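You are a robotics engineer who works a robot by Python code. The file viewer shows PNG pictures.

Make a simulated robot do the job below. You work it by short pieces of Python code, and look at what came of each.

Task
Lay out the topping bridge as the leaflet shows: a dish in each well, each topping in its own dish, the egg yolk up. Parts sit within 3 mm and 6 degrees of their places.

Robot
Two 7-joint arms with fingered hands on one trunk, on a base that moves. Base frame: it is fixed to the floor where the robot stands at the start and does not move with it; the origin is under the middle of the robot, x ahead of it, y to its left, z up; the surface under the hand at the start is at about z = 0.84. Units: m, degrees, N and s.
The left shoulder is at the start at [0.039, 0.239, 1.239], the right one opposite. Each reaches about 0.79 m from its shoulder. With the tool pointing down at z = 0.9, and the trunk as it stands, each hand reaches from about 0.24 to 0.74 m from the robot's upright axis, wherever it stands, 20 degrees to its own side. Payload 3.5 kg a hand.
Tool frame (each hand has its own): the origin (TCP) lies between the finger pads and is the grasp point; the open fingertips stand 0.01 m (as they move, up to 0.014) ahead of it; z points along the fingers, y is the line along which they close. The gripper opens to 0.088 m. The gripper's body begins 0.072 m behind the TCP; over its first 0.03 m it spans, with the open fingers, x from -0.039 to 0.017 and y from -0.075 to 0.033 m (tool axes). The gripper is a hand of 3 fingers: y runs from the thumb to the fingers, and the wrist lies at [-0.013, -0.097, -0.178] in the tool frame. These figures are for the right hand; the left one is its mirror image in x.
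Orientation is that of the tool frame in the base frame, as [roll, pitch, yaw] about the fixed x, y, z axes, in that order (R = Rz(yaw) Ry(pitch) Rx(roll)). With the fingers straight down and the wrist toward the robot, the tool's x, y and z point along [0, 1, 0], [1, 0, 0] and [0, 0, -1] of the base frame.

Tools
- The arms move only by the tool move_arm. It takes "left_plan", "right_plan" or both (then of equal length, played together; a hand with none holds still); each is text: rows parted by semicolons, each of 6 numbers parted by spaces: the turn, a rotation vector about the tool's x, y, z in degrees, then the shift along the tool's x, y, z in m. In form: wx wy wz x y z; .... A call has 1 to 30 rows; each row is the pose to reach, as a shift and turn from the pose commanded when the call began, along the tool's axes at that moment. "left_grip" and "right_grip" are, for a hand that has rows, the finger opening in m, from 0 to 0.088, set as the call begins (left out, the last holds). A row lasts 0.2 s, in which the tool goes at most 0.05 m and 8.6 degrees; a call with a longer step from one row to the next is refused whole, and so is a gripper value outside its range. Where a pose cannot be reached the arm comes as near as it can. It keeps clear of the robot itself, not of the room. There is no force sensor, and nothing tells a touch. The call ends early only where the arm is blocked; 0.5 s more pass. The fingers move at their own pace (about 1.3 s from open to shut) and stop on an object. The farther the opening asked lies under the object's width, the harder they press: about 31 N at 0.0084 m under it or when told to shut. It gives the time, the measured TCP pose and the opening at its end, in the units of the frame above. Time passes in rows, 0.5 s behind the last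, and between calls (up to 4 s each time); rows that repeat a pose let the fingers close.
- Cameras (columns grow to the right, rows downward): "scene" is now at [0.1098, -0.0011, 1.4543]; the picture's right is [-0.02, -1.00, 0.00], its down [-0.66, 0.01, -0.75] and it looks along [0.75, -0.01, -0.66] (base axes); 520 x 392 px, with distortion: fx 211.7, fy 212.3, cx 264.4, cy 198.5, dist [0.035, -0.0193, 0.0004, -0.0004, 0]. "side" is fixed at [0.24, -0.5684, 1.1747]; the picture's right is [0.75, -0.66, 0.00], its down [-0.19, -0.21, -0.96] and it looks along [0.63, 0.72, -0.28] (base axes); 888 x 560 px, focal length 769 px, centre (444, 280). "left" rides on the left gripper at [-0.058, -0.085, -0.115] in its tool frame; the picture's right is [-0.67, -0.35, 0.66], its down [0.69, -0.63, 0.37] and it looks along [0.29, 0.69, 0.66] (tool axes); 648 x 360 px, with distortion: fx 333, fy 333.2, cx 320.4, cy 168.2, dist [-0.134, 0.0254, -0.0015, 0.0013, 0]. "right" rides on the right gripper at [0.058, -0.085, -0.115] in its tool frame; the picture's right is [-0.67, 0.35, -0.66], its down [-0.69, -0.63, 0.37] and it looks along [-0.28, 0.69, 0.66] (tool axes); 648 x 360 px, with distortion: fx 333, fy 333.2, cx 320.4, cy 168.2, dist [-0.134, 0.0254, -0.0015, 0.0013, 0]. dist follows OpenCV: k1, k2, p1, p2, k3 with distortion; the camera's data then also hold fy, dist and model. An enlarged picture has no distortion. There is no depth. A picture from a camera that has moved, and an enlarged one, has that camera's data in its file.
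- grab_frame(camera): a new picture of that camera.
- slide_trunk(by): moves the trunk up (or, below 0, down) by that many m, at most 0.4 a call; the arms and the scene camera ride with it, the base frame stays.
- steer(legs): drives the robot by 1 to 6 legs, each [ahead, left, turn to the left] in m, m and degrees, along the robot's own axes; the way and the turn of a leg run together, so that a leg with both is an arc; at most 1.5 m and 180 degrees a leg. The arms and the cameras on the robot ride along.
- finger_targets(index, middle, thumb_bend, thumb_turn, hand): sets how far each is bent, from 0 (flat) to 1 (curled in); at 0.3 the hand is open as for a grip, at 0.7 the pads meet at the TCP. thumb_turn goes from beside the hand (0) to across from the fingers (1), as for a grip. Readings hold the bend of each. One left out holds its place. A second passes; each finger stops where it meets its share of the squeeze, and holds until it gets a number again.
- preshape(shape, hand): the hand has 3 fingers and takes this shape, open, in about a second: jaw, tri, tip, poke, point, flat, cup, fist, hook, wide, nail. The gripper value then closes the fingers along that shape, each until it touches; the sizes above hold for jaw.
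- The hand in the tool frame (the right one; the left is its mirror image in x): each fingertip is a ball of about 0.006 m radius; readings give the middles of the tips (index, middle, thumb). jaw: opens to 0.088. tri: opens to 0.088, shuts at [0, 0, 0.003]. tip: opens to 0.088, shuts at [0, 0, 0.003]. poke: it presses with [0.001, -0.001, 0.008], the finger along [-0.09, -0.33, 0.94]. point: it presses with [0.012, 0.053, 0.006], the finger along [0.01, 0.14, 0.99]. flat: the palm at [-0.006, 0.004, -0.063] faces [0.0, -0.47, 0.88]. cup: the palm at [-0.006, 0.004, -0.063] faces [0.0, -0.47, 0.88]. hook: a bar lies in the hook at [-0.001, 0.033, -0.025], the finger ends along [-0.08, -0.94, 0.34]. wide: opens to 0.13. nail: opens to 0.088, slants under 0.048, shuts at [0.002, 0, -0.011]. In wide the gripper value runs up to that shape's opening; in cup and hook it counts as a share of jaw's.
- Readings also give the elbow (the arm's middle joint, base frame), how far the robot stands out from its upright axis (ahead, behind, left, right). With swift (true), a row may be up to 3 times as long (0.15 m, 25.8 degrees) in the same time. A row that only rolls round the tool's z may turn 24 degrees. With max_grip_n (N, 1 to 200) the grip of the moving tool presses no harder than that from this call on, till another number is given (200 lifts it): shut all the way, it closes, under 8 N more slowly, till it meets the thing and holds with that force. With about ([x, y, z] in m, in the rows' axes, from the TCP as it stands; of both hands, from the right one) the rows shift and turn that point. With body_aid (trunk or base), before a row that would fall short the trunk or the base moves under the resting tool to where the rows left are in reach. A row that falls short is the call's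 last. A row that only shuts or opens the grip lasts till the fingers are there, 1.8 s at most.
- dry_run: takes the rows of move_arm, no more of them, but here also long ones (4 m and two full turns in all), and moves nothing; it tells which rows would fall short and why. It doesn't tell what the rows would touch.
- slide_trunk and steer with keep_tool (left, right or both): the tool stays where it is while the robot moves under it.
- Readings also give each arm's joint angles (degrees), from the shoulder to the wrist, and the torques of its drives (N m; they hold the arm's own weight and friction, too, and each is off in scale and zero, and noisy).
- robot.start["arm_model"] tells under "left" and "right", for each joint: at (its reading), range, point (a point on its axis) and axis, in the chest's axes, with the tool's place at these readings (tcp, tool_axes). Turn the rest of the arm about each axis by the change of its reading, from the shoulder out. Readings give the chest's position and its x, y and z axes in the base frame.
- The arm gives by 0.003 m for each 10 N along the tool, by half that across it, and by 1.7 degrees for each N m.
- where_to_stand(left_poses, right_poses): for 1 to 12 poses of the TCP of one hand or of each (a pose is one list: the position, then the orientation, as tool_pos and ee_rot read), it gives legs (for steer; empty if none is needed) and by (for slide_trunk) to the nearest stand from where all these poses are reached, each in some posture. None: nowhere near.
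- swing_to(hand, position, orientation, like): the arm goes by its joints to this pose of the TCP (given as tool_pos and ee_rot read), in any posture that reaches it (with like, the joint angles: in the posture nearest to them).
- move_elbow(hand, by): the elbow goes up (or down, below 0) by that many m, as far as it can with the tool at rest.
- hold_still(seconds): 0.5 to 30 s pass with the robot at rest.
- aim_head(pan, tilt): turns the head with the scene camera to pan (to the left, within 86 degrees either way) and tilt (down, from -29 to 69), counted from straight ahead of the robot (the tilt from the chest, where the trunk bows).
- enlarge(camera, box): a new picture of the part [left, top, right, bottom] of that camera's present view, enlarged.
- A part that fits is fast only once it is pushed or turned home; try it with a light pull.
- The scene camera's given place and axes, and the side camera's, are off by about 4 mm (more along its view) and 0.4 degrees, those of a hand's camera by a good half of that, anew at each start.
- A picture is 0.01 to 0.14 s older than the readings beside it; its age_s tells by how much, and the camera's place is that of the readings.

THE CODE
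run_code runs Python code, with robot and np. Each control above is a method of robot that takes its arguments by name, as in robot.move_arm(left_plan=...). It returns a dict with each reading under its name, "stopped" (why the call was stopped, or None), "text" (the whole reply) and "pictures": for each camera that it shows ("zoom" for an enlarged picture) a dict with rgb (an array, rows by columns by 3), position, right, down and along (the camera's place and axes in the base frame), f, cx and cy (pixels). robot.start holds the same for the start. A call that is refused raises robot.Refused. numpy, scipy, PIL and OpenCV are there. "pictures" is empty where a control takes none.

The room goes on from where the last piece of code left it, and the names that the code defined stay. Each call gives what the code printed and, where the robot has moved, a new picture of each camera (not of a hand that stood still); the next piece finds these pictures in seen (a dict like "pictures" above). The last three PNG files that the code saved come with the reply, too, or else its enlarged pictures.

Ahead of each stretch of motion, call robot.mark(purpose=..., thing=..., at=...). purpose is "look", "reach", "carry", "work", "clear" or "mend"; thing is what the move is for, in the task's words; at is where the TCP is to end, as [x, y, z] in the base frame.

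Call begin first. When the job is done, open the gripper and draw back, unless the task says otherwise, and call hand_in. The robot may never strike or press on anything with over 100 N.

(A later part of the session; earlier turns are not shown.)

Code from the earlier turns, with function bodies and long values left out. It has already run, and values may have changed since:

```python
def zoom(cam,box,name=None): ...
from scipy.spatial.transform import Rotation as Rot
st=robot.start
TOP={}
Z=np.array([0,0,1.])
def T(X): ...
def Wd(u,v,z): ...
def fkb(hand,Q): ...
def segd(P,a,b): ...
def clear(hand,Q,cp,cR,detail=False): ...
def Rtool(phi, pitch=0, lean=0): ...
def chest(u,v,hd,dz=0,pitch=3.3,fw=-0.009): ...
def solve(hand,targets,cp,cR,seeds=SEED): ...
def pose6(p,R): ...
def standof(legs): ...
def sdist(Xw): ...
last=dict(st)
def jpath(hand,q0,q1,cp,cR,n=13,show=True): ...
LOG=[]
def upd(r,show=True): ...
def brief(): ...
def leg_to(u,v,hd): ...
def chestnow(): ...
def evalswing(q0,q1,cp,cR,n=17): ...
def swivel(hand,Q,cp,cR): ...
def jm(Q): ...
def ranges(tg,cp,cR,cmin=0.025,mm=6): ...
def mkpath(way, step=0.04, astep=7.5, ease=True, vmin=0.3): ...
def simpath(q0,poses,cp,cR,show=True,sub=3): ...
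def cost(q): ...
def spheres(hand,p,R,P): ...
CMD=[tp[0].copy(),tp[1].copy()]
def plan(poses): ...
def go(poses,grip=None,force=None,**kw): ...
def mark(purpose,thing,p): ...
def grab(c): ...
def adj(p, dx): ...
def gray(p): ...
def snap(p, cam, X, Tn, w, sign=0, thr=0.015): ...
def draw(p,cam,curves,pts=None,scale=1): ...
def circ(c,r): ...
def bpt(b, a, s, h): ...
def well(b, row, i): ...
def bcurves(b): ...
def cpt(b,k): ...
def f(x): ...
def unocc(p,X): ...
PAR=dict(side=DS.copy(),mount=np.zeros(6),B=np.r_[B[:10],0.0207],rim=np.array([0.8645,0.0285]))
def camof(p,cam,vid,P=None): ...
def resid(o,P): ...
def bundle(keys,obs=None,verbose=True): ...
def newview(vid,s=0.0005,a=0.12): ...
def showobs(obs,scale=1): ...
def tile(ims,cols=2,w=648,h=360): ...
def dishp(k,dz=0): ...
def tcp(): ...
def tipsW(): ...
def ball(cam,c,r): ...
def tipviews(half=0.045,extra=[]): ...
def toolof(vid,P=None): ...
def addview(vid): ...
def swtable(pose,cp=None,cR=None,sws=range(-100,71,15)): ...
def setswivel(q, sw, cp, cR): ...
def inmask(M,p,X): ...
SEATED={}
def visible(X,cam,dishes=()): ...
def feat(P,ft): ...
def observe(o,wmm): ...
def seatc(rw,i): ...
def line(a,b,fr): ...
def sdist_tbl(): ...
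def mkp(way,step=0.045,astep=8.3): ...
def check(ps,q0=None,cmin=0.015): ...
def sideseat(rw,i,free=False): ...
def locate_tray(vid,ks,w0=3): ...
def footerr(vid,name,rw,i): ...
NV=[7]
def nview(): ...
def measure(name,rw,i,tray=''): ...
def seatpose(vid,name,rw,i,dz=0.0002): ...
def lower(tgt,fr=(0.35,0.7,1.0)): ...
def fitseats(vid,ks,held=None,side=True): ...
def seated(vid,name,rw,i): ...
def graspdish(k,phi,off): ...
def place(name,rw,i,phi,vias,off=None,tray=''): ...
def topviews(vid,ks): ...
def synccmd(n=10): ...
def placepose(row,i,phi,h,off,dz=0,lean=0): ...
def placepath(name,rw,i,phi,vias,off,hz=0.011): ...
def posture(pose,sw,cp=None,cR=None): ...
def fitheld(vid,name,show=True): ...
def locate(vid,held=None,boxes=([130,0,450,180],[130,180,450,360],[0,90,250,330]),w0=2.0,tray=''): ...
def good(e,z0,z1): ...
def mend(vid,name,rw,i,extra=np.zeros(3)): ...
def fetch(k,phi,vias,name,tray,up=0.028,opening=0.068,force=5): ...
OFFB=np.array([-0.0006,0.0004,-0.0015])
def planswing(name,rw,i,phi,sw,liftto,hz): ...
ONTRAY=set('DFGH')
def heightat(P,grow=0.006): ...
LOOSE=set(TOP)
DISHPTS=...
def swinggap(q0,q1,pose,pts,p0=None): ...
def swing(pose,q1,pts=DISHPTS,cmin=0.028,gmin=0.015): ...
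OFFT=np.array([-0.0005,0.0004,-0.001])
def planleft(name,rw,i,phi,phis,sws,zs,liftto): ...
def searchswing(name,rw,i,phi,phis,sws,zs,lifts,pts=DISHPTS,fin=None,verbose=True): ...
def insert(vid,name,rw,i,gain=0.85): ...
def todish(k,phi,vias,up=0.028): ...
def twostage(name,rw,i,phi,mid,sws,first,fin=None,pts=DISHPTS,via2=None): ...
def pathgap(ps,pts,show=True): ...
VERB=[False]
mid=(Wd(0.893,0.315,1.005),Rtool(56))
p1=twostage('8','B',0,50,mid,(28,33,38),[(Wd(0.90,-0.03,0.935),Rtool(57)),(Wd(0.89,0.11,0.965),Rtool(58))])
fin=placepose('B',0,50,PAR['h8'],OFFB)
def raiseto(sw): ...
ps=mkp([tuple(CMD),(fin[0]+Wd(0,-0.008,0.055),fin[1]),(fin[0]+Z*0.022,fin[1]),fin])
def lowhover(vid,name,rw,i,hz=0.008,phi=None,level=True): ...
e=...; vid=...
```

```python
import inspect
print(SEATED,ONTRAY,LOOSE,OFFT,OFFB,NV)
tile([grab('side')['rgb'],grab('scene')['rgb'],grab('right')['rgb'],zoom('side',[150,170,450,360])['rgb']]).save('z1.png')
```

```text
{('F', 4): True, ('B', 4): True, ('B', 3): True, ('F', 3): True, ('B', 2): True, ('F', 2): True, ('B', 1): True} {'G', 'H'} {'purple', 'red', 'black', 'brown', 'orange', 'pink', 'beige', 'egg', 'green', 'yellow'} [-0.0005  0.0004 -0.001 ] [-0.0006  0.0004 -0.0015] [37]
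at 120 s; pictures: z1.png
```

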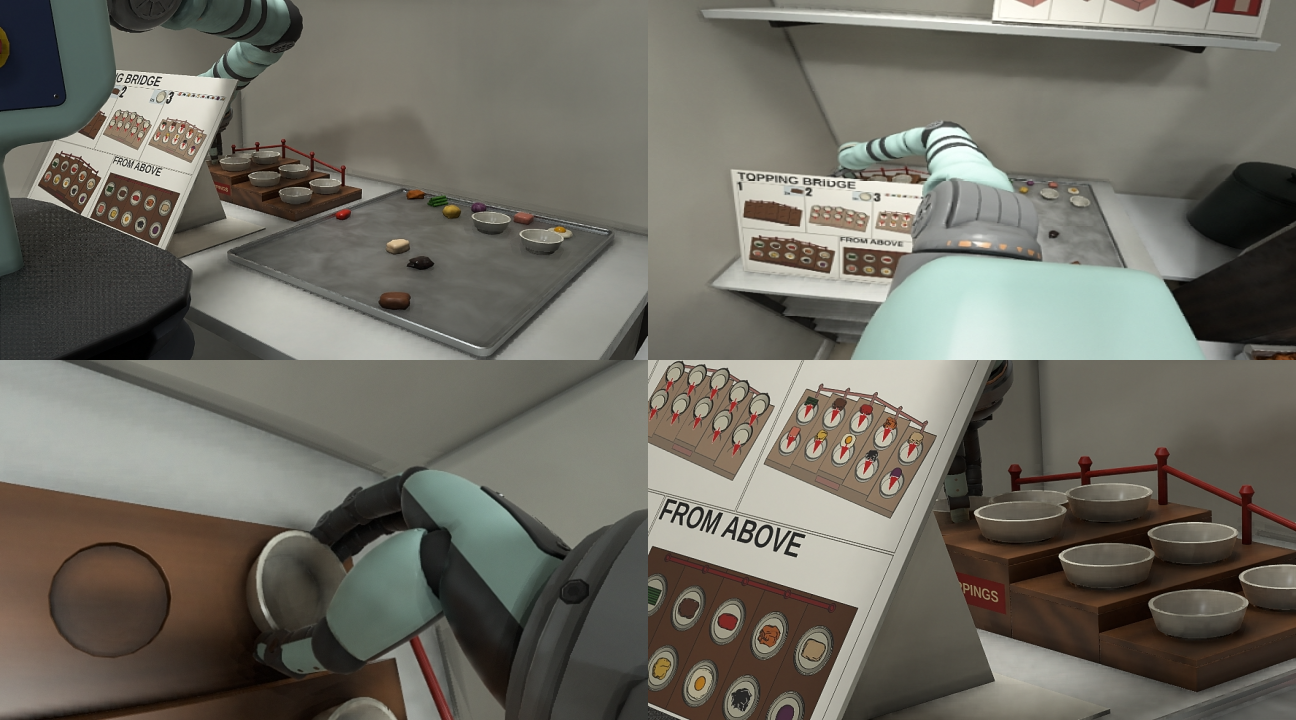

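```python
seated('37','8','B',0)
cp,cR=chestnow()
print(T(CMD[0]),T(dishp('G')),T(dishp('H')))
for k,phi in (('G',50),('H',45)):
    vias=[(Wd(0.885,0.30,0.935),Rtool(55)),(Wd(0.885,0.20,0.958),Rtool(55)),(Wd(0.885,0.05,0.945),Rtool(52))]
    g,ps=todish(k,phi,vias,0.035)
    print(k);qq=simpath(last['right_joint angles'],ps,cp,cR,show=True)
    print(robot.dry_run(right_plan=plan(ps))['text'][:400])
    OPEN=np.array([[0.005,0.042,0.011],[-0.009,0.042,0.011],[0,-0.042,0.011]])
    pathgap(ps,OPEN)
```

```text
[0.89228255 0.35156206 0.87778992] [ 0.93502173 -0.26126224  0.86751372] [ 0.90453709 -0.34978524  0.86751372]
G
[0.892 0.352 0.878] [ 28.  81. -52.  67.  71. -40.  63.] err 0.000 sw 20 leaf 0.032
[0.893 0.352 0.901] [ 29.  84. -51.  70.  74. -42.  63.] err 0.000 sw 20 leaf 0.044
[0.889 0.33  0.927] [ 25.  92. -51.  78.  76. -38.  62.] err 0.000 sw 26 leaf 0.071
[0.885 0.29  0.938] [ 17. 101. -51.  87.  74. -29.  65.] err 0.000 sw 36 shelf 0.073
[0.885 0.25  0.95 ] [ 11. 110. -53.  95.  67. -20.  73.] err 0.000 sw 47 shelf 0.047
[0.885 0.209 0.958] [ 10. 117. -60. 101.  46. -12.  94.] err 0.000 sw 57 shelf 0.040
[0.885 0.167 0.957] [ 28. 121. -84. 106.  16. -10. 120.] err 0.000 sw 60 shelf 0.042
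[0.885 0.125 0.953] [  47.  125. -106.  109.   -2.  -10.  132.] err 0.000 sw 60 shelf 0.046
[0.885 0.083 0.949] [  61.  130. -122.  110.  -13.   -9.  137.] err 0.000 sw 59 shelf 0.053
[0.885 0.042 0.944] [  71.  136. -133.  110.  -20.   -7.  136.] err 0.000 sw 56 shelf 0.066
[ 0.888 -0.     0.941] [  78.  144. -140.  109.  -26.   -2.  132.] err 0.000 sw 52 shelf 0.085
[ 0.893 -0.042  0.938] [  82.  145. -143.  106.  -30.    5.  125.] err 0.044 sw 51 table 0.082
[ 0.899 -0.083  0.935] [  84.  145. -145.  102.  -20.   11.  107.] err 0.083 sw 51 table 0.076
[ 0.906 -0.124  0.932] [  83.  145. -145.   98.    2.   17.   80.] err 0.110 sw 53 shelf 0.088
[ 0.914 -0.166  0.929] [  78.  145. -145.   93.   26.   28.   55.] err 0.138 sw 58 shelf 0.074
[ 0.922 -0.206  0.923] [  76.  145. -145.   88.   30.   38.   48.] err 0.187 sw 60 shelf 0.064
[ 0.931 -0.246  0.913] [  79.  145. -145.   83.   24.   43.   48.] err 0.240 sw 57 shelf 0.063
[ 0.934 -0.261  0.886] [  84.  145. -145.   82.   22.   42.   48.] err 0.285 sw 53 back 0.065
[ 0.934 -0.261  0.868] [  86.  145. -145.   82.   23.   41.   46.] err 0.305 sw 51 back 0.065
every row is in reach
right fingertips at the last pose, as now bent (base frame): [[0.974, -0.099, 0.865], [0.986, -0.107, 0.865], [0.945, -0.155, 0.866]]
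H
[0.892 0.352 0.878] [ 28.  81. -52.  67.  71. -40.  63.] err 0.000 sw 20 leaf 0.032
[0.893 0.352 0.901] [ 29.  84. -51.  70.  74. -42.  63.] err 0.000 sw 20 leaf 0.044
[0.889 0.33  0.927] [ 25.  92. -51.  78.  76. -38.  62.] err 0.000 sw 26 leaf 0.071
[0.885 0.29  0.938] [ 17. 101. -51.  87.  74. -29.  65.] err 0.000 sw 36 shelf 0.073
[0.885 0.25  0.95 ] [ 11. 110. -53.  95.  67. -20.  73.] err 0.000 sw 47 shelf 0.047
[0.885 0.209 0.958] [ 10. 117. -60. 101.  46. -12.  94.] err 0.000 sw 57 shelf 0.040
[0.885 0.167 0.957] [ 28. 121. -84. 106.  16. -10. 120.] err 0.000 sw 60 shelf 0.042
[0.885 0.125 0.953] [  47.  125. -106.  109.   -2.  -10.  132.] err 0.000 sw 60 shelf 0.045
[0.885 0.083 0.949] [  61.  130. -122.  110.  -13.   -9.  137.] err 0.000 sw 59 shelf 0.053
[0.885 0.042 0.944] [  71.  136. -133.  111.  -20.   -7.  136.] err 0.000 sw 56 shelf 0.066
[ 0.886 -0.     0.941] [  77.  143. -139.  110.  -26.   -3.  133.] err 0.000 sw 53 shelf 0.085
[ 0.887 -0.042  0.939] [  81.  145. -143.  108.  -30.    3.  127.] err 0.044 sw 52 table 0.082
[ 0.889 -0.084  0.937] [  83.  145. -145.  106.  -23.    8.  112.] err 0.088 sw 52 table 0.071
[ 0.891 -0.126  0.935] [  82.  145. -145.  103.   -2.   13.   86.] err 0.122 sw 53 table 0.079
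[ 0.893 -0.168  0.933] [  76.  145. -145.   99.   30.   24.   52.] err 0.139 sw 59 shelf 0.079
[ 0.895 -0.209  0.93 ] [  68.  145. -145.   95.   44.   40.   35.] err 0.177 sw 67 shelf 0.063
[ 0.898 -0.251  0.927] [  68.  145. -145.   92.   41.   47.   34.] err 0.228 sw 67 shelf 0.058
[ 0.9   -0.293  0.922] [  69.  145. -145.   89.   37.   51.   34.] err 0.278 sw 66 shelf 0.055
[ 0.903 -0.334  0.913] [  70.  145. -145.   87.   34.   55.   34.] err 0.328 sw 65 shelf 0.054
[ 0.904 -0.349  0.886] [  73.  145. -145.   87.   35.   54.   32.] err 0.367 sw 63 shelf 0.058
[ 0.904 -0.349  0.868] [  74.  145. -145.   88.   36.   53.   30.] err 0.383 sw 62 shelf 0.060
every row is in reach
right fingertips at the last pose, as now bent (base frame): [[0.959, -0.192, 0.865], [0.97, -0.201, 0.865], [0.925, -0.245, 0.866]]
at 120 s; pictures: scene, side
```

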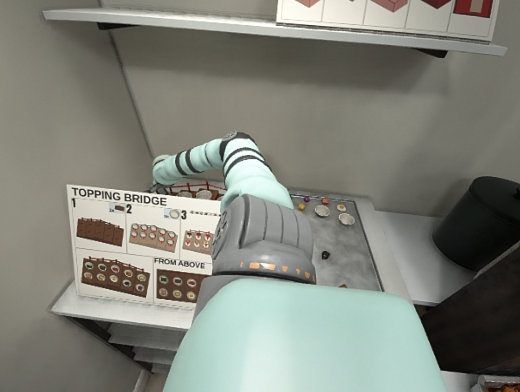

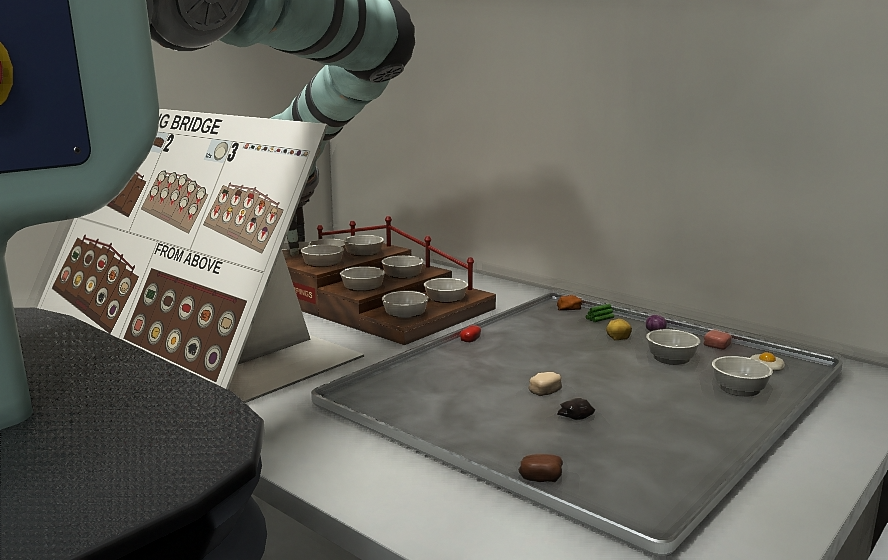

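```python
cp,cR=chestnow()
res=[]
for L in ([(Wd(0.888,0.335,0.965),Rtool(52))],[(Wd(0.888,0.33,0.94),Rtool(52)),(Wd(0.885,0.27,0.975),Rtool(52))],[(Wd(0.888,0.33,0.94),Rtool(52)),(Wd(0.885,0.22,0.975),Rtool(52))]):
    lift=mkp([tuple(CMD),(CMD[0]+Z*0.035,CMD[1])]+L);ql=simpath(last['right_joint angles'],lift,cp,cR,show=False)
    print(T(L[-1][0]),ql[-1].round(0),pathgap(lift,OPEN).round(3))
    for k,phi in (('G',50),('H',45)):
        g=graspdish(k,phi,OFFT)
        for sw in(-40,-15,10):
            for z in (0.94,):
                e=(np.r_[g[0][:2],z],g[1])
                try:q1=posture(e,sw)
                except Exception as ex: print('x');continue
                gp=swinggap(ql[-1],q1,e,OPEN,L[-1][0])
                print('  ',k,phi,sw,z,q1.round(0),'gap %.3f'%gp[0],gp[1],'cl %.3f dev %.3f'%(gp[2],gp[3]))
```

```text
[0.888 0.335 0.965] [ 27.  96. -50.  81.  81. -42.  62.] [0.025 0.039 0.059 0.072]
   G 50 -40 0.94 [-47.  24.  88.  76. 107. -94. -25.] gap -0.056 [0.916 0.106 0.883] cl 0.015 dev 0.086
   G 50 -15 0.94 [-61.  27.  70.  76. 118. -74. -32.] gap -0.113 [0.852 0.147 0.826] cl 0.025 dev 0.145
   G 50 10 0.94 [-62.  28.  68.  76. 119. -72. -33.] gap -0.118 [0.849 0.142 0.821] cl 0.026 dev 0.150
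   H 45 -40 0.94 [-51.  21.  95.  68. 111. -97. -32.] gap -0.077 [0.931 0.048 0.864] cl 0.015 dev 0.098
   H 45 -15 0.94 [-62.  22.  78.  68. 121. -82. -38.] gap -0.124 [0.862 0.137 0.817] cl 0.021 dev 0.144
   H 45 10 0.94 [-62.  22.  78.  68. 121. -82. -38.] gap -0.124 [0.862 0.137 0.817] cl 0.021 dev 0.144
[0.885 0.27  0.975] [ 16. 110. -52.  94.  76. -28.  70.] [0.027 0.037 0.043 0.076 0.064]
   G 50 -40 0.94 [-47.  24.  88.  76. 107. -94. -25.] gap -0.040 [0.919 0.14  0.916] cl 0.041 dev 0.091
   G 50 -15 0.94 [-61.  27.  70.  76. 118. -74. -32.] gap -0.087 [0.866 0.136 0.851] cl 0.046 dev 0.128
   G 50 10 0.94 [-62.  28.  68.  76. 119. -72. -33.] gap -0.092 [0.863 0.131 0.846] cl 0.046 dev 0.133
   H 45 -40 0.94 [-51.  21.  95.  68. 111. -97. -32.] gap -0.053 [0.927 0.138 0.904] cl 0.046 dev 0.091
   H 45 -15 0.94 [-62.  22.  78.  68. 121. -82. -38.] gap -0.092 [0.874 0.144 0.847] cl 0.046 dev 0.122
   H 45 10 0.94 [-62.  22.  78.  68. 121. -82. -38.] gap -0.092 [0.874 0.144 0.847] cl 0.046 dev 0.122
[0.885 0.22  0.975] [ 12. 118. -59. 101.  60. -17.  85.] [0.028 0.039 0.043 0.057 0.063 0.064]
   G 50 -40 0.94 [-47.  24.  88.  76. 107. -94. -25.] gap -0.030 [0.927 0.148 0.925] cl 0.040 dev 0.116
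   G 50 -15 0.94 [-61.  27.  70.  76. 118. -74. -32.] gap -0.083 [0.87  0.139 0.854] cl 0.040 dev 0.127
   G 50 10 0.94 [-62.  28.  68.  76. 119. -72. -33.] gap -0.089 [0.867 0.133 0.848] cl 0.040 dev 0.131
   H 45 -40 0.94 [-51.  21.  95.  68. 111. -97. -32.] gap -0.041 [0.937 0.146 0.914] cl 0.040 dev 0.105
   H 45 -15 0.94 [-62.  22.  78.  68. 121. -82. -38.] gap -0.096 [0.911 0.06  0.848] cl 0.040 dev 0.120
   H 45 10 0.94 [-62.  22.  78.  68. 121. -82. -38.] gap -0.096 [0.911 0.06  0.848] cl 0.040 dev 0.120
at 120 s; pictures: none, as the robot has not moved
```

```python
cp,cR=chestnow()
def back2(mid,first,sws,end,vias):
    p1=mkp([tuple(CMD)]+first+[mid]);q=simpath(last['right_joint angles'],p1,cp,cR,show=False)
    print('stage1',T(mid[0]),q[-1].round(0),'sw %.0f'%swivel('right',q[-1:],cp,cR)[0],{k:round(v.min(),3) for k,v in clear('right',q,cp,cR,True).items() if v.min()<0.06},pathgap(p1,OPEN).round(3))
    ez=cp[2]+(cR@fkb('right',q[-1:])[2][0,3])[2]
    p2=mkp([mid]+vias+[(end[0]+Z*0.032,end[1]),end])
    for sw in sws:
        q1,z1=setswivel(q[-1],sw,cp,cR);qq=simpath(q1,p2,cp,cR,show=False);D=clear('right',np.r_[q1[None],qq],cp,cR,True)
        print('  ',sw,q1.round(0),'dz %.3f'%(z1-ez),'->',qq[-1].round(0),'sw %.0f'%swivel('right',qq[-1:],cp,cR)[0],{k:round(v.min(),3) for k,v in D.items() if v.min()<0.06},'min|q6| %.0f'%abs(qq[:,5]).min(),'maxq2 %.0f'%qq[:,1].max())
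    return p1
g=graspdish('G',50,OFFT)
for mid in [(Wd(0.887,0.30,0.975),Rtool(55)),(Wd(0.885,0.24,0.965),Rtool(55)),(Wd(0.885,0.2,0.965),Rtool(55))]:
    back2(mid,[(CMD[0]+Z*0.035,CMD[1])]+([(Wd(0.888,0.31,0.95),Rtool(53))] if T(mid[0])[1]<0.29 else []),(10,-5,-20),g,[(Wd(0.885,0.15,0.96),Rtool(55)),(Wd(0.89,0.0,0.94),Rtool(52))])
```

```text
stage1 [0.887 0.3   0.975] [ 21. 104. -51.  88.  83. -33.  59.] sw 35 {'leaf': np.float64(0.045), 'table': np.float64(0.057)} [0.031 0.047 0.054 0.064]
   10 [ -9.  89.  -3.  86.  80. -52.  54.] dz -0.072 -> [-56.  28.  63.  67. 118. -66. -43.] sw -13 {'table': np.float64(0.023)} min|q6| 43 maxq2 91
   -5 [ -8.  79.   8.  86.  76. -63.  51.] dz -0.118 -> [-56.  28.  63.  67. 118. -66. -43.] sw -13 {'leaf': np.float64(0.052), 'table': np.float64(0.023)} min|q6| 49 maxq2 79
   -20 [ -5.  69.  16.  86.  73. -74.  48.] dz -0.163 -> [-55.  27.  65.  67. 116. -68. -43.] sw -15 {'leaf': np.float64(0.027), 'table': np.float64(0.023)} min|q6| 58 maxq2 68
stage1 [0.885 0.24  0.965] [ 11. 114. -55.  97.  68. -18.  73.] sw 50 {'leaf': np.float64(0.045), 'shelf': np.float64(0.041), 'table': np.float64(0.057)} [0.031 0.043 0.044 0.052 0.036]
   10 [ 103.  115. -142.   96.   68.  -23.   66.] dz -0.015 -> [  86.  145. -145.   82.   23.   41.   46.] sw 51 {'shelf': np.float64(0.046)} min|q6| 4 maxq2 145
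   -5 [ 103.  115. -142.   96.   68.  -23.   66.] dz -0.015 -> [  86.  145. -145.   82.   23.   41.   46.] sw 51 {'shelf': np.float64(0.046)} min|q6| 4 maxq2 145
   -20 [ 103.  115. -142.   96.   68.  -23.   66.] dz -0.015 -> [  86.  145. -145.   82.   23.   41.   46.] sw 51 {'shelf': np.float64(0.046)} min|q6| 4 maxq2 145
stage1 [0.885 0.2   0.965] [ 15. 119. -66. 102.  43. -11.  96.] sw 58 {'leaf': np.float64(0.045), 'shelf': np.float64(0.04), 'table': np.float64(0.057)} [0.03  0.042 0.042 0.05  0.035 0.058]
   10 [ 106.  125. -142.  101.   68.  -27.   60.] dz -0.052 -> [  -7.   81. -143.   66.   87.  101.   18.] sw 161 {'shelf': np.float64(0.047), 'table': np.float64(0.023)} min|q6| 5 maxq2 145
   -5 [ 106.  125. -142.  101.   68.  -27.   60.] dz -0.052 -> [  -7.   81. -143.   66.   87.  101.   18.] sw 161 {'shelf': np.float64(0.047), 'table': np.float64(0.023)} min|q6| 5 maxq2 145
   -20 [ 106.  125. -142.  101.   68.  -27.   60.] dz -0.052 -> [  -7.   81. -143.   66.   87.  101.   18.] sw 161 {'shelf': np.float64(0.047), 'table': np.float64(0.023)} min|q6| 5 maxq2 145
at 120 s; pictures: none, as the robot has not moved
```

```python
for mid in [(Wd(0.89,0.335,0.965),Rtool(53)),(Wd(0.89,0.32,0.975),Rtool(55)),(Wd(0.893,0.315,1.0),Rtool(56))]:
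    back2(mid,[(CMD[0]+Z*0.035,CMD[1])],(15,8,0),g,[(Wd(0.885,0.2,0.965),Rtool(55)),(Wd(0.89,0.0,0.94),Rtool(52))])
print([l for l in LOG[-5:]][0].keys())
print(last['right_fingertips'],last['right_bend'])
```

```text
stage1 [0.89  0.335 0.965] [ 27.  96. -50.  80.  83. -41.  59.] sw 26 {'leaf': np.float64(0.042), 'table': np.float64(0.051)} [0.025 0.038 0.059 0.072]
   15 [ 13.  91. -28.  79.  80. -48.  57.] dz -0.028 -> [  86.  145. -145.   82.   23.   41.   46.] sw 51 {'shelf': np.float64(0.042)} min|q6| 2 maxq2 145
   8 [  8.  86. -18.  79.  79. -54.  56.] dz -0.049 -> [  86.  145. -145.   82.   23.   41.   46.] sw 51 {'leaf': np.float64(0.056), 'shelf': np.float64(0.043)} min|q6| 2 maxq2 145
   0 [  6.  81. -10.  79.  76. -59.  54.] dz -0.071 -> [-56.  28.  63.  67. 118. -66. -43.] sw -13 {'leaf': np.float64(0.041), 'table': np.float64(0.023)} min|q6| 43 maxq2 90
stage1 [0.89  0.32  0.975] [ 24. 100. -50.  83.  85. -37.  56.] sw 29 {'leaf': np.float64(0.044), 'table': np.float64(0.054)} [0.028 0.046 0.069 0.064]
   15 [  3.  92. -18.  82.  82. -48.  54.] dz -0.041 -> [  86.  145. -145.   82.   23.   41.   46.] sw 51 {'shelf': np.float64(0.043)} min|q6| 2 maxq2 145
   8 [  1.  88. -11.  82.  81. -53.  53.] dz -0.059 -> [-56.  28.  63.  67. 118. -66. -43.] sw -13 {'table': np.float64(0.023)} min|q6| 37 maxq2 98
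   0 [ -1.  82.  -3.  82.  78. -59.  51.] dz -0.085 -> [-56.  28.  63.  67. 118. -66. -43.] sw -13 {'leaf': np.float64(0.051), 'table': np.float64(0.023)} min|q6| 45 maxq2 85
stage1 [0.893 0.315 1.   ] [ 24. 104. -49.  85.  91. -37.  51.] sw 31 {'leaf': np.float64(0.042), 'shelf': np.float64(0.06), 'table': np.float64(0.052)} [0.026 0.041 0.071 0.077 0.089]
   15 [ -2.  94. -11.  83.  87. -50.  51.] dz -0.046 -> [-56.  28.  63.  67. 118. -66. -43.] sw -13 {'shelf': np.float64(0.054), 'table': np.float64(0.023)} min|q6| 31 maxq2 104
   8 [ -4.  90.  -4.  83.  85. -55.  50.] dz -0.066 -> [-56.  28.  63.  67. 118. -66. -43.] sw -13 {'table': np.float64(0.023)} min|q6| 42 maxq2 92
   0 [ -4.  85.   2.  83.  82. -61.  49.] dz -0.090 -> [-56.  28.  63.  67. 118. -66. -43.] sw -13 {'table': np.float64(0.023)} min|q6| 46 maxq2 85
dict_keys(['stopped', 'text', 'time_s', 'left_tool_pos', 'left_ee_rot', 'left_width', 'left_shape', 'left_bend', 'left_fingertips', 'left_joint angles', 'left_joint torques', 'left_elbow', 'right_tool_pos', 'right_ee_rot', 'right_width', 'right_shape', 'right_bend', 'right_fingertips', 'right_joint angles', 'right_joint torques', 'right_elbow', "right joints allow a turn about the tool's z of", 'trunk travel left (down, up)', 'robot x, y, heading', 'stands out', 'chest position', 'chest axes', 'head pan, tilt'])
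[[0.0047, 0.0309, 0.0029], [-0.0092, 0.0312, 0.0031], [0.0001, -0.0309, 0.0026]] [0.47, 0.48, 0.49, 1.0]
at 120 s; pictures: none, as the robot has not moved
```

```python
mid=(Wd(0.89,0.32,0.975),Rtool(55))
p1=[tuple(CMD)]+mkp([tuple(CMD),(CMD[0]+Z*0.035+CMD[1][:,1]*0.0012,CMD[1]),mid])
assert check(p1)
mark('clear','dish',mid[0]);go(p1[:1],grip=0.066);go(p1[1:])
vid=nview();ob=locate(vid,w0=3.0)
tile(showobs(ob)+[grab('right')['rgb']]).save('z1.png')
```

```text
5 rows; pred q [ 24. 100. -50.  83.  85. -37.  56.] sw 29 jm 47 {'leaf': 0.032, 'table': 0.033} every row is in reach
t 120.9 stop None | TCP(uvz) [0.8931 0.3511 0.8776] phi 50.3 zax [ 0.011 -0.02  -1.   ] w 0.0644 | q [28.1, 81.7, -51.9, 67.5, 72.1, -39.2, 62.0] elb [0.761 0.025 1.192] chest z 1.238
EXTRA {"right joints allow a turn about the tool's z of": [80.0, -10.0]}
   err mm [ 0.8 -0.4 -0.2] deg [ 0.16  0.07 -0.29] swivel 21 leaf 0.035 tips [[0.0042, 0.0379, 0.0032], [-0.0092, 0.0387, 0.003], [-0.0007, -0.0392, 0.0017]]
t 122.2 stop None | TCP(uvz) [0.8912 0.3197 0.976 ] phi 54.8 zax [-0.003  0.004 -1.   ] w 0.0648 | q [22.6, 100.8, -48.9, 83.6, 86.1, -35.9, 55.2] elb [ 0.768 -0.015  1.282] chest z 1.238
EXTRA {"right joints allow a turn about the tool's z of": [120.0, 0.0]}
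   err mm [ 1.2 -0.3  1. ] deg [-0.1  0.3  0.2] swivel 30 leaf 0.083 tips [[0.0046, 0.0393, 0.0041], [-0.0086, 0.0393, 0.0027], [-0.0007, -0.0392, 0.0017]]
view 38 [-0.7 -1.2  0.1  1.2  1.1  0.7] n 382 med 0.28 inl 0.97 | true-cmd uvz [-0.7 -0.4 -0.7] [-0.18  0.11  0.04] {'sB0': [0.5, -0.1], 'sB1': [-0.9, 0.8]}
at 122 s; pictures: scene, right, side, z1.png
```

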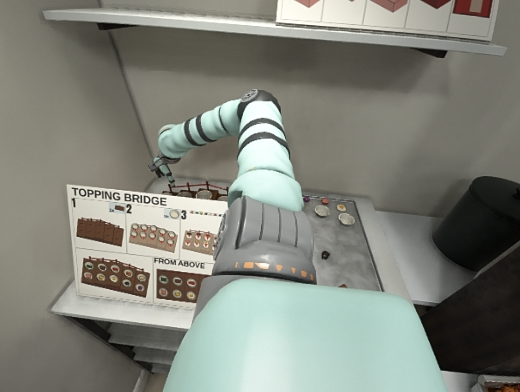

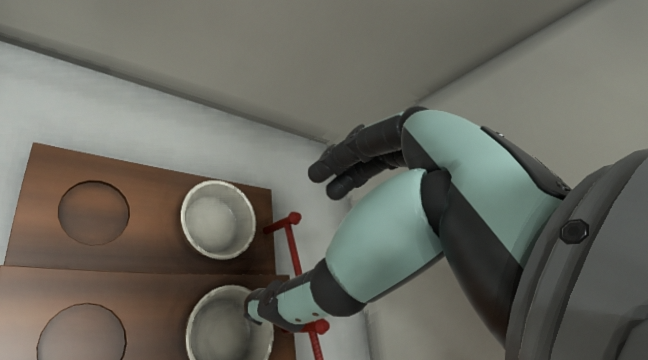

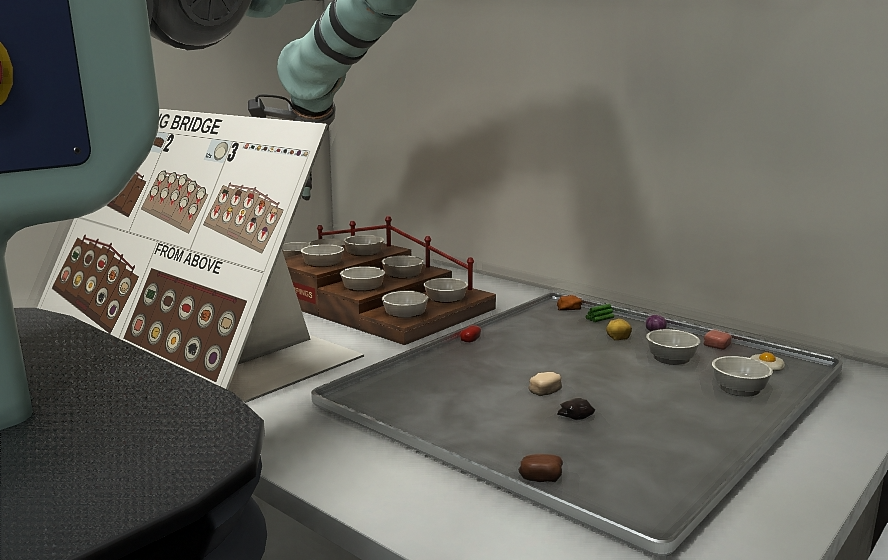

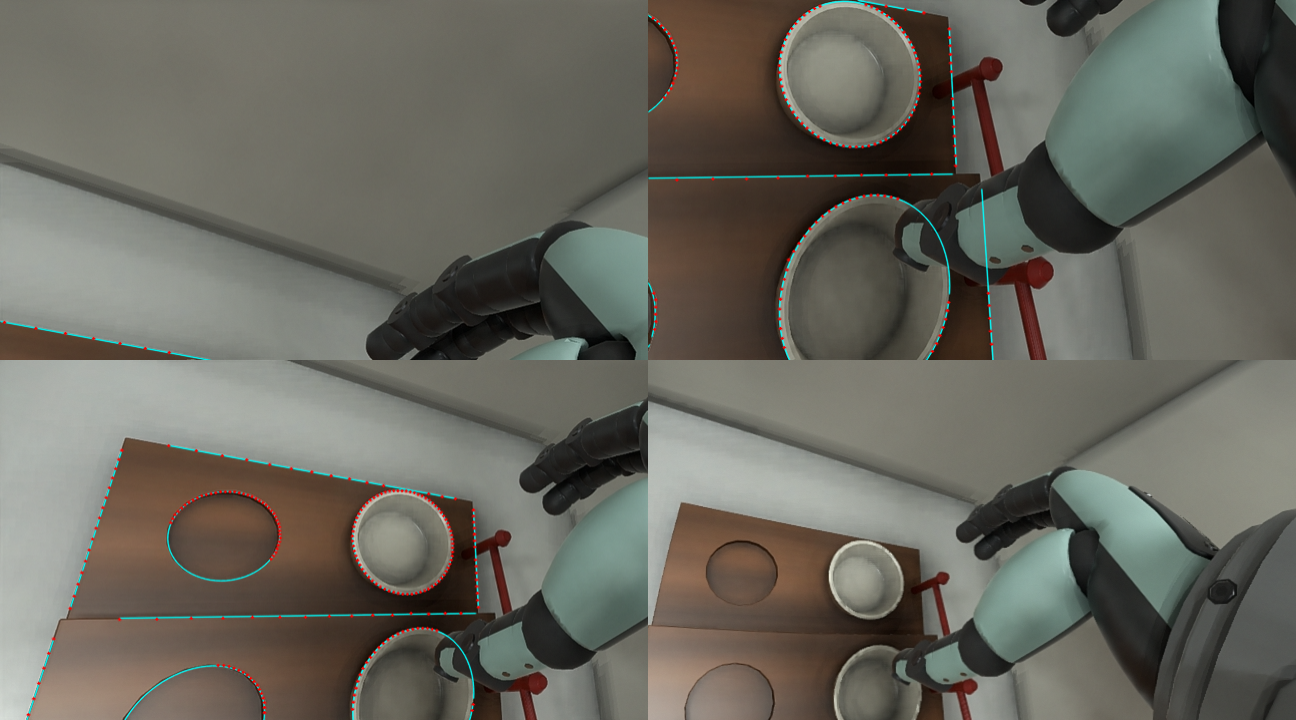

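```python
g=graspdish('G',50,OFFT)
mark('reach','dish',g[0])
raiseto(1)
synccmd()
ps=mkp([tuple(CMD),(Wd(0.885,0.2,0.968),Rtool(55)),(Wd(0.89,0.0,0.94),Rtool(52)),(g[0]+Z*0.032,g[1]),g],step=0.044)
print(check(ps));pathgap(ps,OPEN)
qq=simpath(last['right_joint angles'],ps,*chestnow(),show=True)
```

```text
want [ -2.  83.  -2.  82.  79. -58.  51.] -0.083
t 123.7 stop None | TCP(uvz) [0.8917 0.3177 0.9764] phi 54.8 zax [-0.004  0.003 -1.   ] w 0.0648 | q [-2.8, 83.9, -1.7, 82.2, 79.7, -57.9, 51.1] elb [ 0.773 -0.044  1.2  ] chest z 1.2367
{} swivel 2
sync: dpos [-0.1 -0.2 -0.3] drot [ 0.03  0.   -0.  ] rms 0.0004
16 rows; pred q [-56.  28.  63.  66. 118. -66. -43.] sw -13 jm 2 {'table': 0.022} every row is in reach
True
[0.888 0.296 0.974] [-10.  85.   2.  86.  79. -55.  53.] err 0.000 sw 5 leaf 0.070
[0.886 0.257 0.972] [-28.  86.  14.  92.  78. -51.  54.] err 0.000 sw 10 leaf 0.077
[0.885 0.214 0.969] [-41.  81.  27.  98.  76. -51.  52.] err 0.000 sw 9 leaf 0.077
[0.885 0.172 0.965] [-50.  75.  34. 102.  75. -51.  49.] err 0.000 sw 8 leaf 0.077
[0.886 0.13  0.96 ] [-56.  69.  39. 106.  75. -49.  45.] err 0.000 sw 7 leaf 0.078
[0.887 0.088 0.954] [-61.  63.  42. 108.  75. -47.  40.] err 0.000 sw 7 leaf 0.081
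[0.888 0.046 0.947] [-64.  56.  44. 109.  77. -45.  33.] err 0.002 sw 7 leaf 0.084
[0.89  0.004 0.941] [-64.  48.  47. 109.  81. -47.  23.] err 0.002 sw 2 leaf 0.093
[ 0.893 -0.038  0.936] [-64.  40.  50. 107.  87. -50.  12.] err 0.002 sw -1 table 0.090
[ 0.899 -0.08   0.932] [-64.  35.  53. 104.  93. -52.   1.] err 0.001 sw -4 table 0.087
[ 0.906 -0.122  0.929] [-64.  31.  56.  99. 100. -55.  -9.] err 0.001 sw -6 table 0.084
[ 0.914 -0.164  0.926] [-64.  29.  58.  93. 107. -58. -18.] err 0.000 sw -7 table 0.081
[ 0.922 -0.205  0.921] [-63.  28.  61.  86. 113. -62. -27.] err 0.000 sw -8 table 0.076
[ 0.931 -0.246  0.912] [-62.  28.  63.  76. 118. -66. -35.] err 0.000 sw -10 table 0.067
[ 0.934 -0.261  0.886] [-58.  28.  64.  69. 119. -67. -41.] err 0.000 sw -12 table 0.041
[ 0.934 -0.261  0.868] [-56.  28.  63.  66. 118. -66. -43.] err 0.000 sw -13 table 0.022
at 124 s; pictures: scene, side
```

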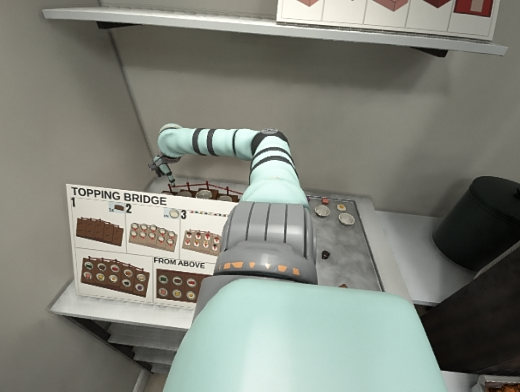

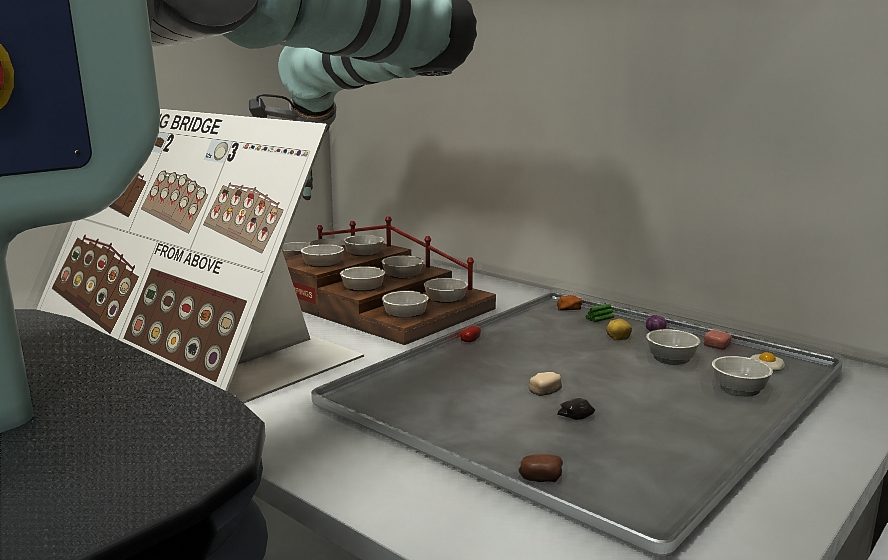

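```python
go(ps,grip=0.069)
go([g],grip=0.0,force=5);print(last['right_bend'])
vid=nview();oh=fitheld(vid,'9')
try: locate_tray(vid,'H')
except Exception as ex: print('no tray view')
topviews(vid,TOP);ONTRAY.discard('G')
tile(showobs(oh)+[zoom('side',[620,280,800,400])['rgb']]).save('z1.png')
```

```text
t 127.8 stop None | TCP(uvz) [ 0.935  -0.2623  0.8659] phi 50.1 zax [ 0.001 -0.001 -1.   ] w 0.0685 | q [-47.5, 25.0, 75.9, 65.8, 108.1, -77.9, -39.6] elb [ 0.6   -0.301  1.08 ] chest z 1.2369
EXTRA {"right joints allow a turn about the tool's z of": [190.0, -40.0]}
   err mm [ 0.7 -1.5 -1.6] deg [-0.  -0.1 -0.1] swivel -29 leaf 0.174 tips [[0.0048, 0.0399, 0.0041], [-0.0086, 0.0399, 0.0034], [-0.0008, -0.0412, 0.0016]]
t 129.1 stop None | TCP(uvz) [ 0.9349 -0.2624  0.8658] phi 50.1 zax [ 0.001 -0.001 -1.   ] w 0.0497 | q [-47.5, 25.0, 75.9, 65.8, 108.1, -77.9, -39.6] elb [ 0.6   -0.301  1.08 ] chest z 1.2369
EXTRA {"right joints allow a turn about the tool's z of": [190.0, -40.0]}
   err mm [ 0.6 -1.6 -1.7] deg [-0.  -0.1 -0.1] swivel -29 leaf 0.174 tips [[0.0051, 0.032, 0.0024], [-0.0089, 0.031, 0.0027], [0.0001, -0.0312, 0.0024]]
[0.46, 0.47, 0.48, 1.0]
held [-0.4  1.7 -2.6] [-0.5  0.3] good 68 of 74 med 0.27
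no tray view
topping view green
topping view yellow
at 129 s; pictures: scene, right, side, z1.png
```

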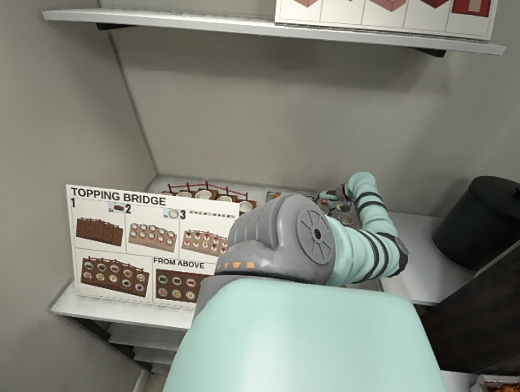

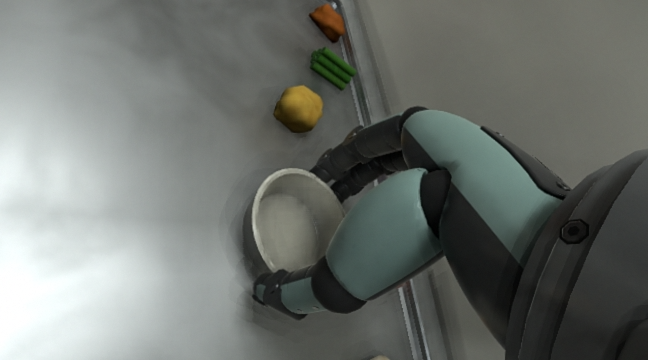

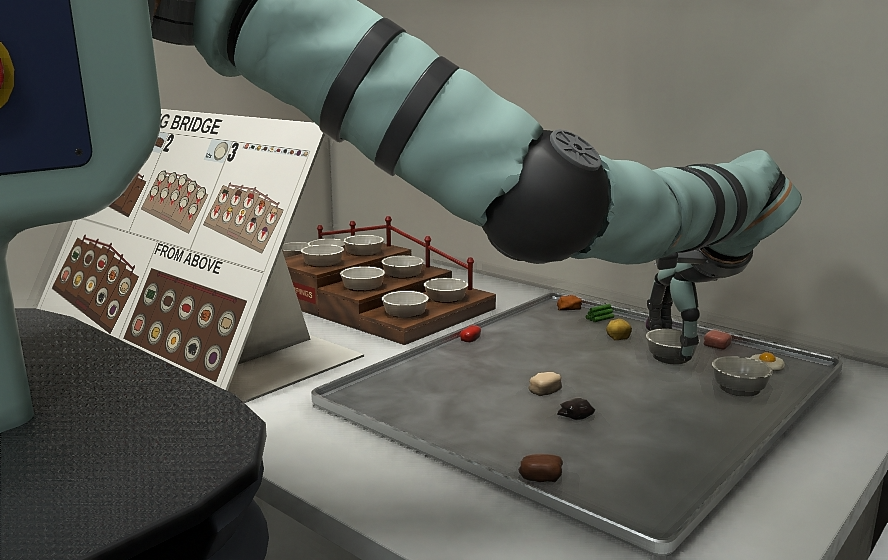

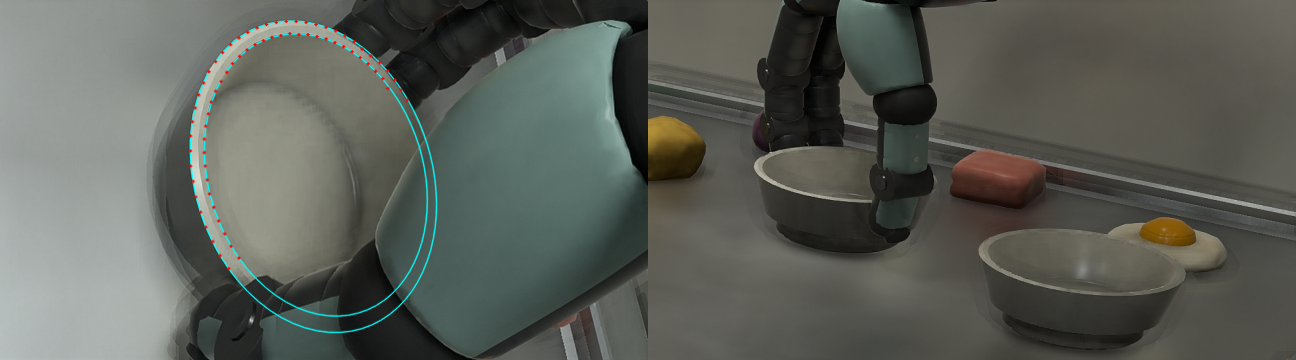

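```python
VERB[0]=True
cp,cR=chestnow()
def rowsim(way,pts=DISHPTS,q0=None,step=0.045):
    ps=mkp(way,step=step);qq=simpath(last['right_joint angles'] if q0 is None else q0,ps,cp,cR,show=False);D=clear('right',qq,cp,cR,True)
    print(len(ps),'rows q',qq[-1].round(0),'sw %.0f'%swivel('right',qq[-1:],cp,cR)[0],'leaf',(D['leaf']*1000).round(0).astype(int).tolist(),{k:round(float(v.min()),3) for k,v in D.items() if v.min()<0.05 and k not in('leaf','table')},'gap %.3f'%np.sort(pathgap(ps[1:-2],pts,False))[0] if len(ps)>4 else '')
    return ps,qq
for i,phi in((1,55),(1,60),(0,50),(0,55)):
    fin=placepose('F',i,phi,PAR['h9'],OFFB,0.0);print(i,phi);swtable(fin,sws=range(-60,61,10));swtable((fin[0]+Z*0.06,fin[1]),sws=range(-60,61,10))
fin=placepose('F',1,55,PAR['h9'],OFFB,0.0)
for ph in(55,70):
    rowsim([tuple(CMD),(CMD[0]+Z*0.032,CMD[1]),(Wd(0.89,0.0,0.95),Rtool(55)),(Wd(0.85,0.17,0.965),Rtool(ph)),(Wd(0.825,0.26,0.965),Rtool(ph)),(fin[0]+Z*0.025,fin[1]),fin])
```

```text
1 55
-59:8(j43) -48:25(j44) -40:31(j44) -30:33(j44) -20:33(j44) -7:33(j44) 0:33(j44) 9:33(j44) 19:33(j44) 29:33(j43) 40:33(j42) 45:33(j42)
-57:9(j38) -53:14(j38) -39:16(j39) -31:16(j39) -19:16(j39) -11:16(j39) -2:16(j39) 12:16(j40) 18:16(j40) 30:16(j39) 39:16(j36)
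1 60
-58:12(j44) -50:26(j45) -40:34(j45) -28:39(j45) -21:40(j45) -9:40(j45) 1:40(j45) 6:40(j45) 20:40(j45) 30:40(j44) 40:40(j43) 46:40(j43)
-60:2(j39) -46:19(j39) -39:19(j39) -32:19(j40) -17:19(j40) -9:19(j40) 2:19(j40) 9:19(j41) 17:19(j41) 28:19(j41) 40:19(j37)
0 50
-66:-61(j53) -49:-23(j59) -38:-21(j60) -29:-20(j60) -19:-19(j60) -10:-13(j60) 0:2(j59) 9:20(j59) 21:34(j58) 32:34(j58) 39:33(j51)
-59:-28(j53) -45:-27(j53) -38:-24(j53) -27:-18(j54) -17:-5(j54) -7:12(j53) 0:20(j53) 9:20(j53) 18:20(j52) 28:20(j52) 35:20(j49)
0 55
-63:-61(j56) -49:-22(j60) -37:-20(j60) -30:-18(j60) -23:-18(j60) -9:-9(j60) -1:2(j60) 10:22(j60) 17:35(j59) 29:40(j59) 39:39(j52)
-60:-27(j54) -49:-27(j54) -43:-24(j54) -28:-17(j54) -19:-6(j54) -10:9(j54) -1:25(j54) 9:25(j54) 19:25(j53) 31:25(j51) 36:25(j49)
16 rows q [ -9.  48.  20. 100.  56. -79.  51.] sw -35 leaf [178, 179, 179, 179, 175, 140, 108, 84, 70, 59, 48, 38, 28, 22, 28, 33] {} gap 0.025
17 rows q [ -9.  48.  20. 100.  56. -79.  52.] sw -35 leaf [178, 179, 179, 179, 177, 143, 111, 88, 76, 68, 61, 53, 43, 30, 28, 28, 33] {} gap 0.025
at 129 s; pictures: none, as the robot has not moved
```

```python
fin=placepose('F',1,54,PAR['h9'],OFFB,0.010)
way=[tuple(CMD),(CMD[0]+Z*0.032,CMD[1]),(Wd(0.90,0.0,0.945),Rtool(55)),(Wd(0.865,0.15,0.958),Rtool(66)),(Wd(0.838,0.25,0.952),Rtool(68)),(fin[0]+Wd(0.004,0,0.02),Rtool(60)),fin]
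ps,qq=rowsim(way,step=0.044);pathgap(ps,DISHPTS);print(check(ps))
```

```text
16 rows q [ -8.  48.  21. 101.  56. -83.  53.] sw -37 leaf [178, 179, 179, 179, 176, 147, 119, 97, 86, 77, 70, 61, 50, 39, 32, 28] {} gap 0.013
gaps [27. 41. 38. 44. 71. 74. 61. 43. 30. 34. 17. 17. 14. 13. 11. -1.]
16 rows; pred q [ -8.  48.  21. 101.  56. -83.  53.] sw -37 jm 13 {'leaf': 0.028, 'table': 0.047} every row is in reach
True
at 129 s; pictures: scene, side
```

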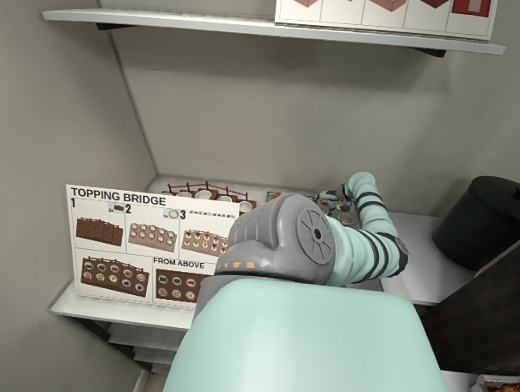

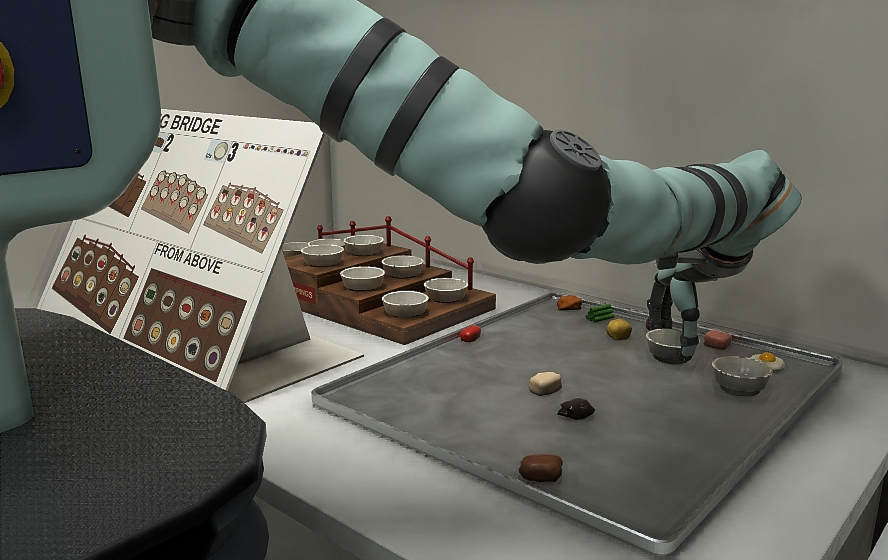

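```python
hov=(fin[0]+Wd(0.003,0,0.018),Rtool(60))
way=[tuple(CMD),(CMD[0]+Z*0.032,CMD[1]),(Wd(0.90,0.0,0.948),Rtool(55)),(Wd(0.865,0.15,0.964),Rtool(66)),(Wd(0.838,0.258,0.96),Rtool(68)),hov]
ps,qq=rowsim(way,step=0.044);pathgap(ps,DISHPTS);print(qq[:,0].round(0),swivel('right',qq,cp,cR).round(0));assert check(ps)
mark('carry','dish',fin[0]-Z*0.01);go(ps)
vid,e=measure('9','F',1)
```

```text
16 rows q [ -9.  51.  23. 101.  63. -81.  46.] sw -34 leaf [177, 179, 179, 179, 176, 153, 123, 100, 87, 78, 70, 63, 56, 46, 37, 34] {} gap 0.023
gaps [26. 52. 39. 45. 72. 76. 73. 45. 51. 38. 34. 23. 23. 31. 33. 17.]
[-50. -53. -53. -52. -51. -49. -47. -44. -41. -38. -33. -27. -21. -13. -10.  -9.] [-28. -26. -25. -25. -25. -26. -26. -27. -27. -28. -28. -29. -30. -31. -33. -34.]
16 rows; pred q [ -9.  51.  23. 101.  63. -81.  46.] sw -34 jm 13 {'leaf': 0.034, 'table': 0.046} every row is in reach
t 133.4 stop None | TCP(uvz) [0.82   0.2702 0.9247] phi 60.1 zax [-0.002 -0.003 -1.   ] w 0.0489 | q [-9.8, 50.4, 24.2, 101.4, 63.3, -81.8, 45.3] elb [ 0.718 -0.095  1.055] chest z 1.2376
EXTRA {"right joints allow a turn about the tool's z of": [150.0, -260.0]}
   err mm [ 1.7 -1.5  0.6] deg [ 0.2 -0.  -0.1] swivel -35 leaf 0.033 tips [[0.0059, 0.0311, 0.003], [-0.0107, 0.0304, 0.0027], [0.0004, -0.0295, 0.0033]]
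held [-0.   1.9 -3.1] [-0.5 -1.7] good 63 of 69 med 0.26
view 40 [-0.5 -0.2 -0.6 -1.   1.5 -1.1] n 330 med 0.31 inl 0.98 | true-cmd uvz [-0.3 -0.4 -0.9] [ 0.18 -0.03 -0.09] {'sB0': [0.5, -0.1], 'sB1': [-0.9, 0.7], 'sB2': [-1.2, -1.2], 'sF2': [-0.1, -1.3]}
foot - well floor (uvz mm) [ 3.5 -0.7 29.7] tilt [-0.029  0.011  1.   ]
at 133 s; pictures: scene, right, side, z1.png
```

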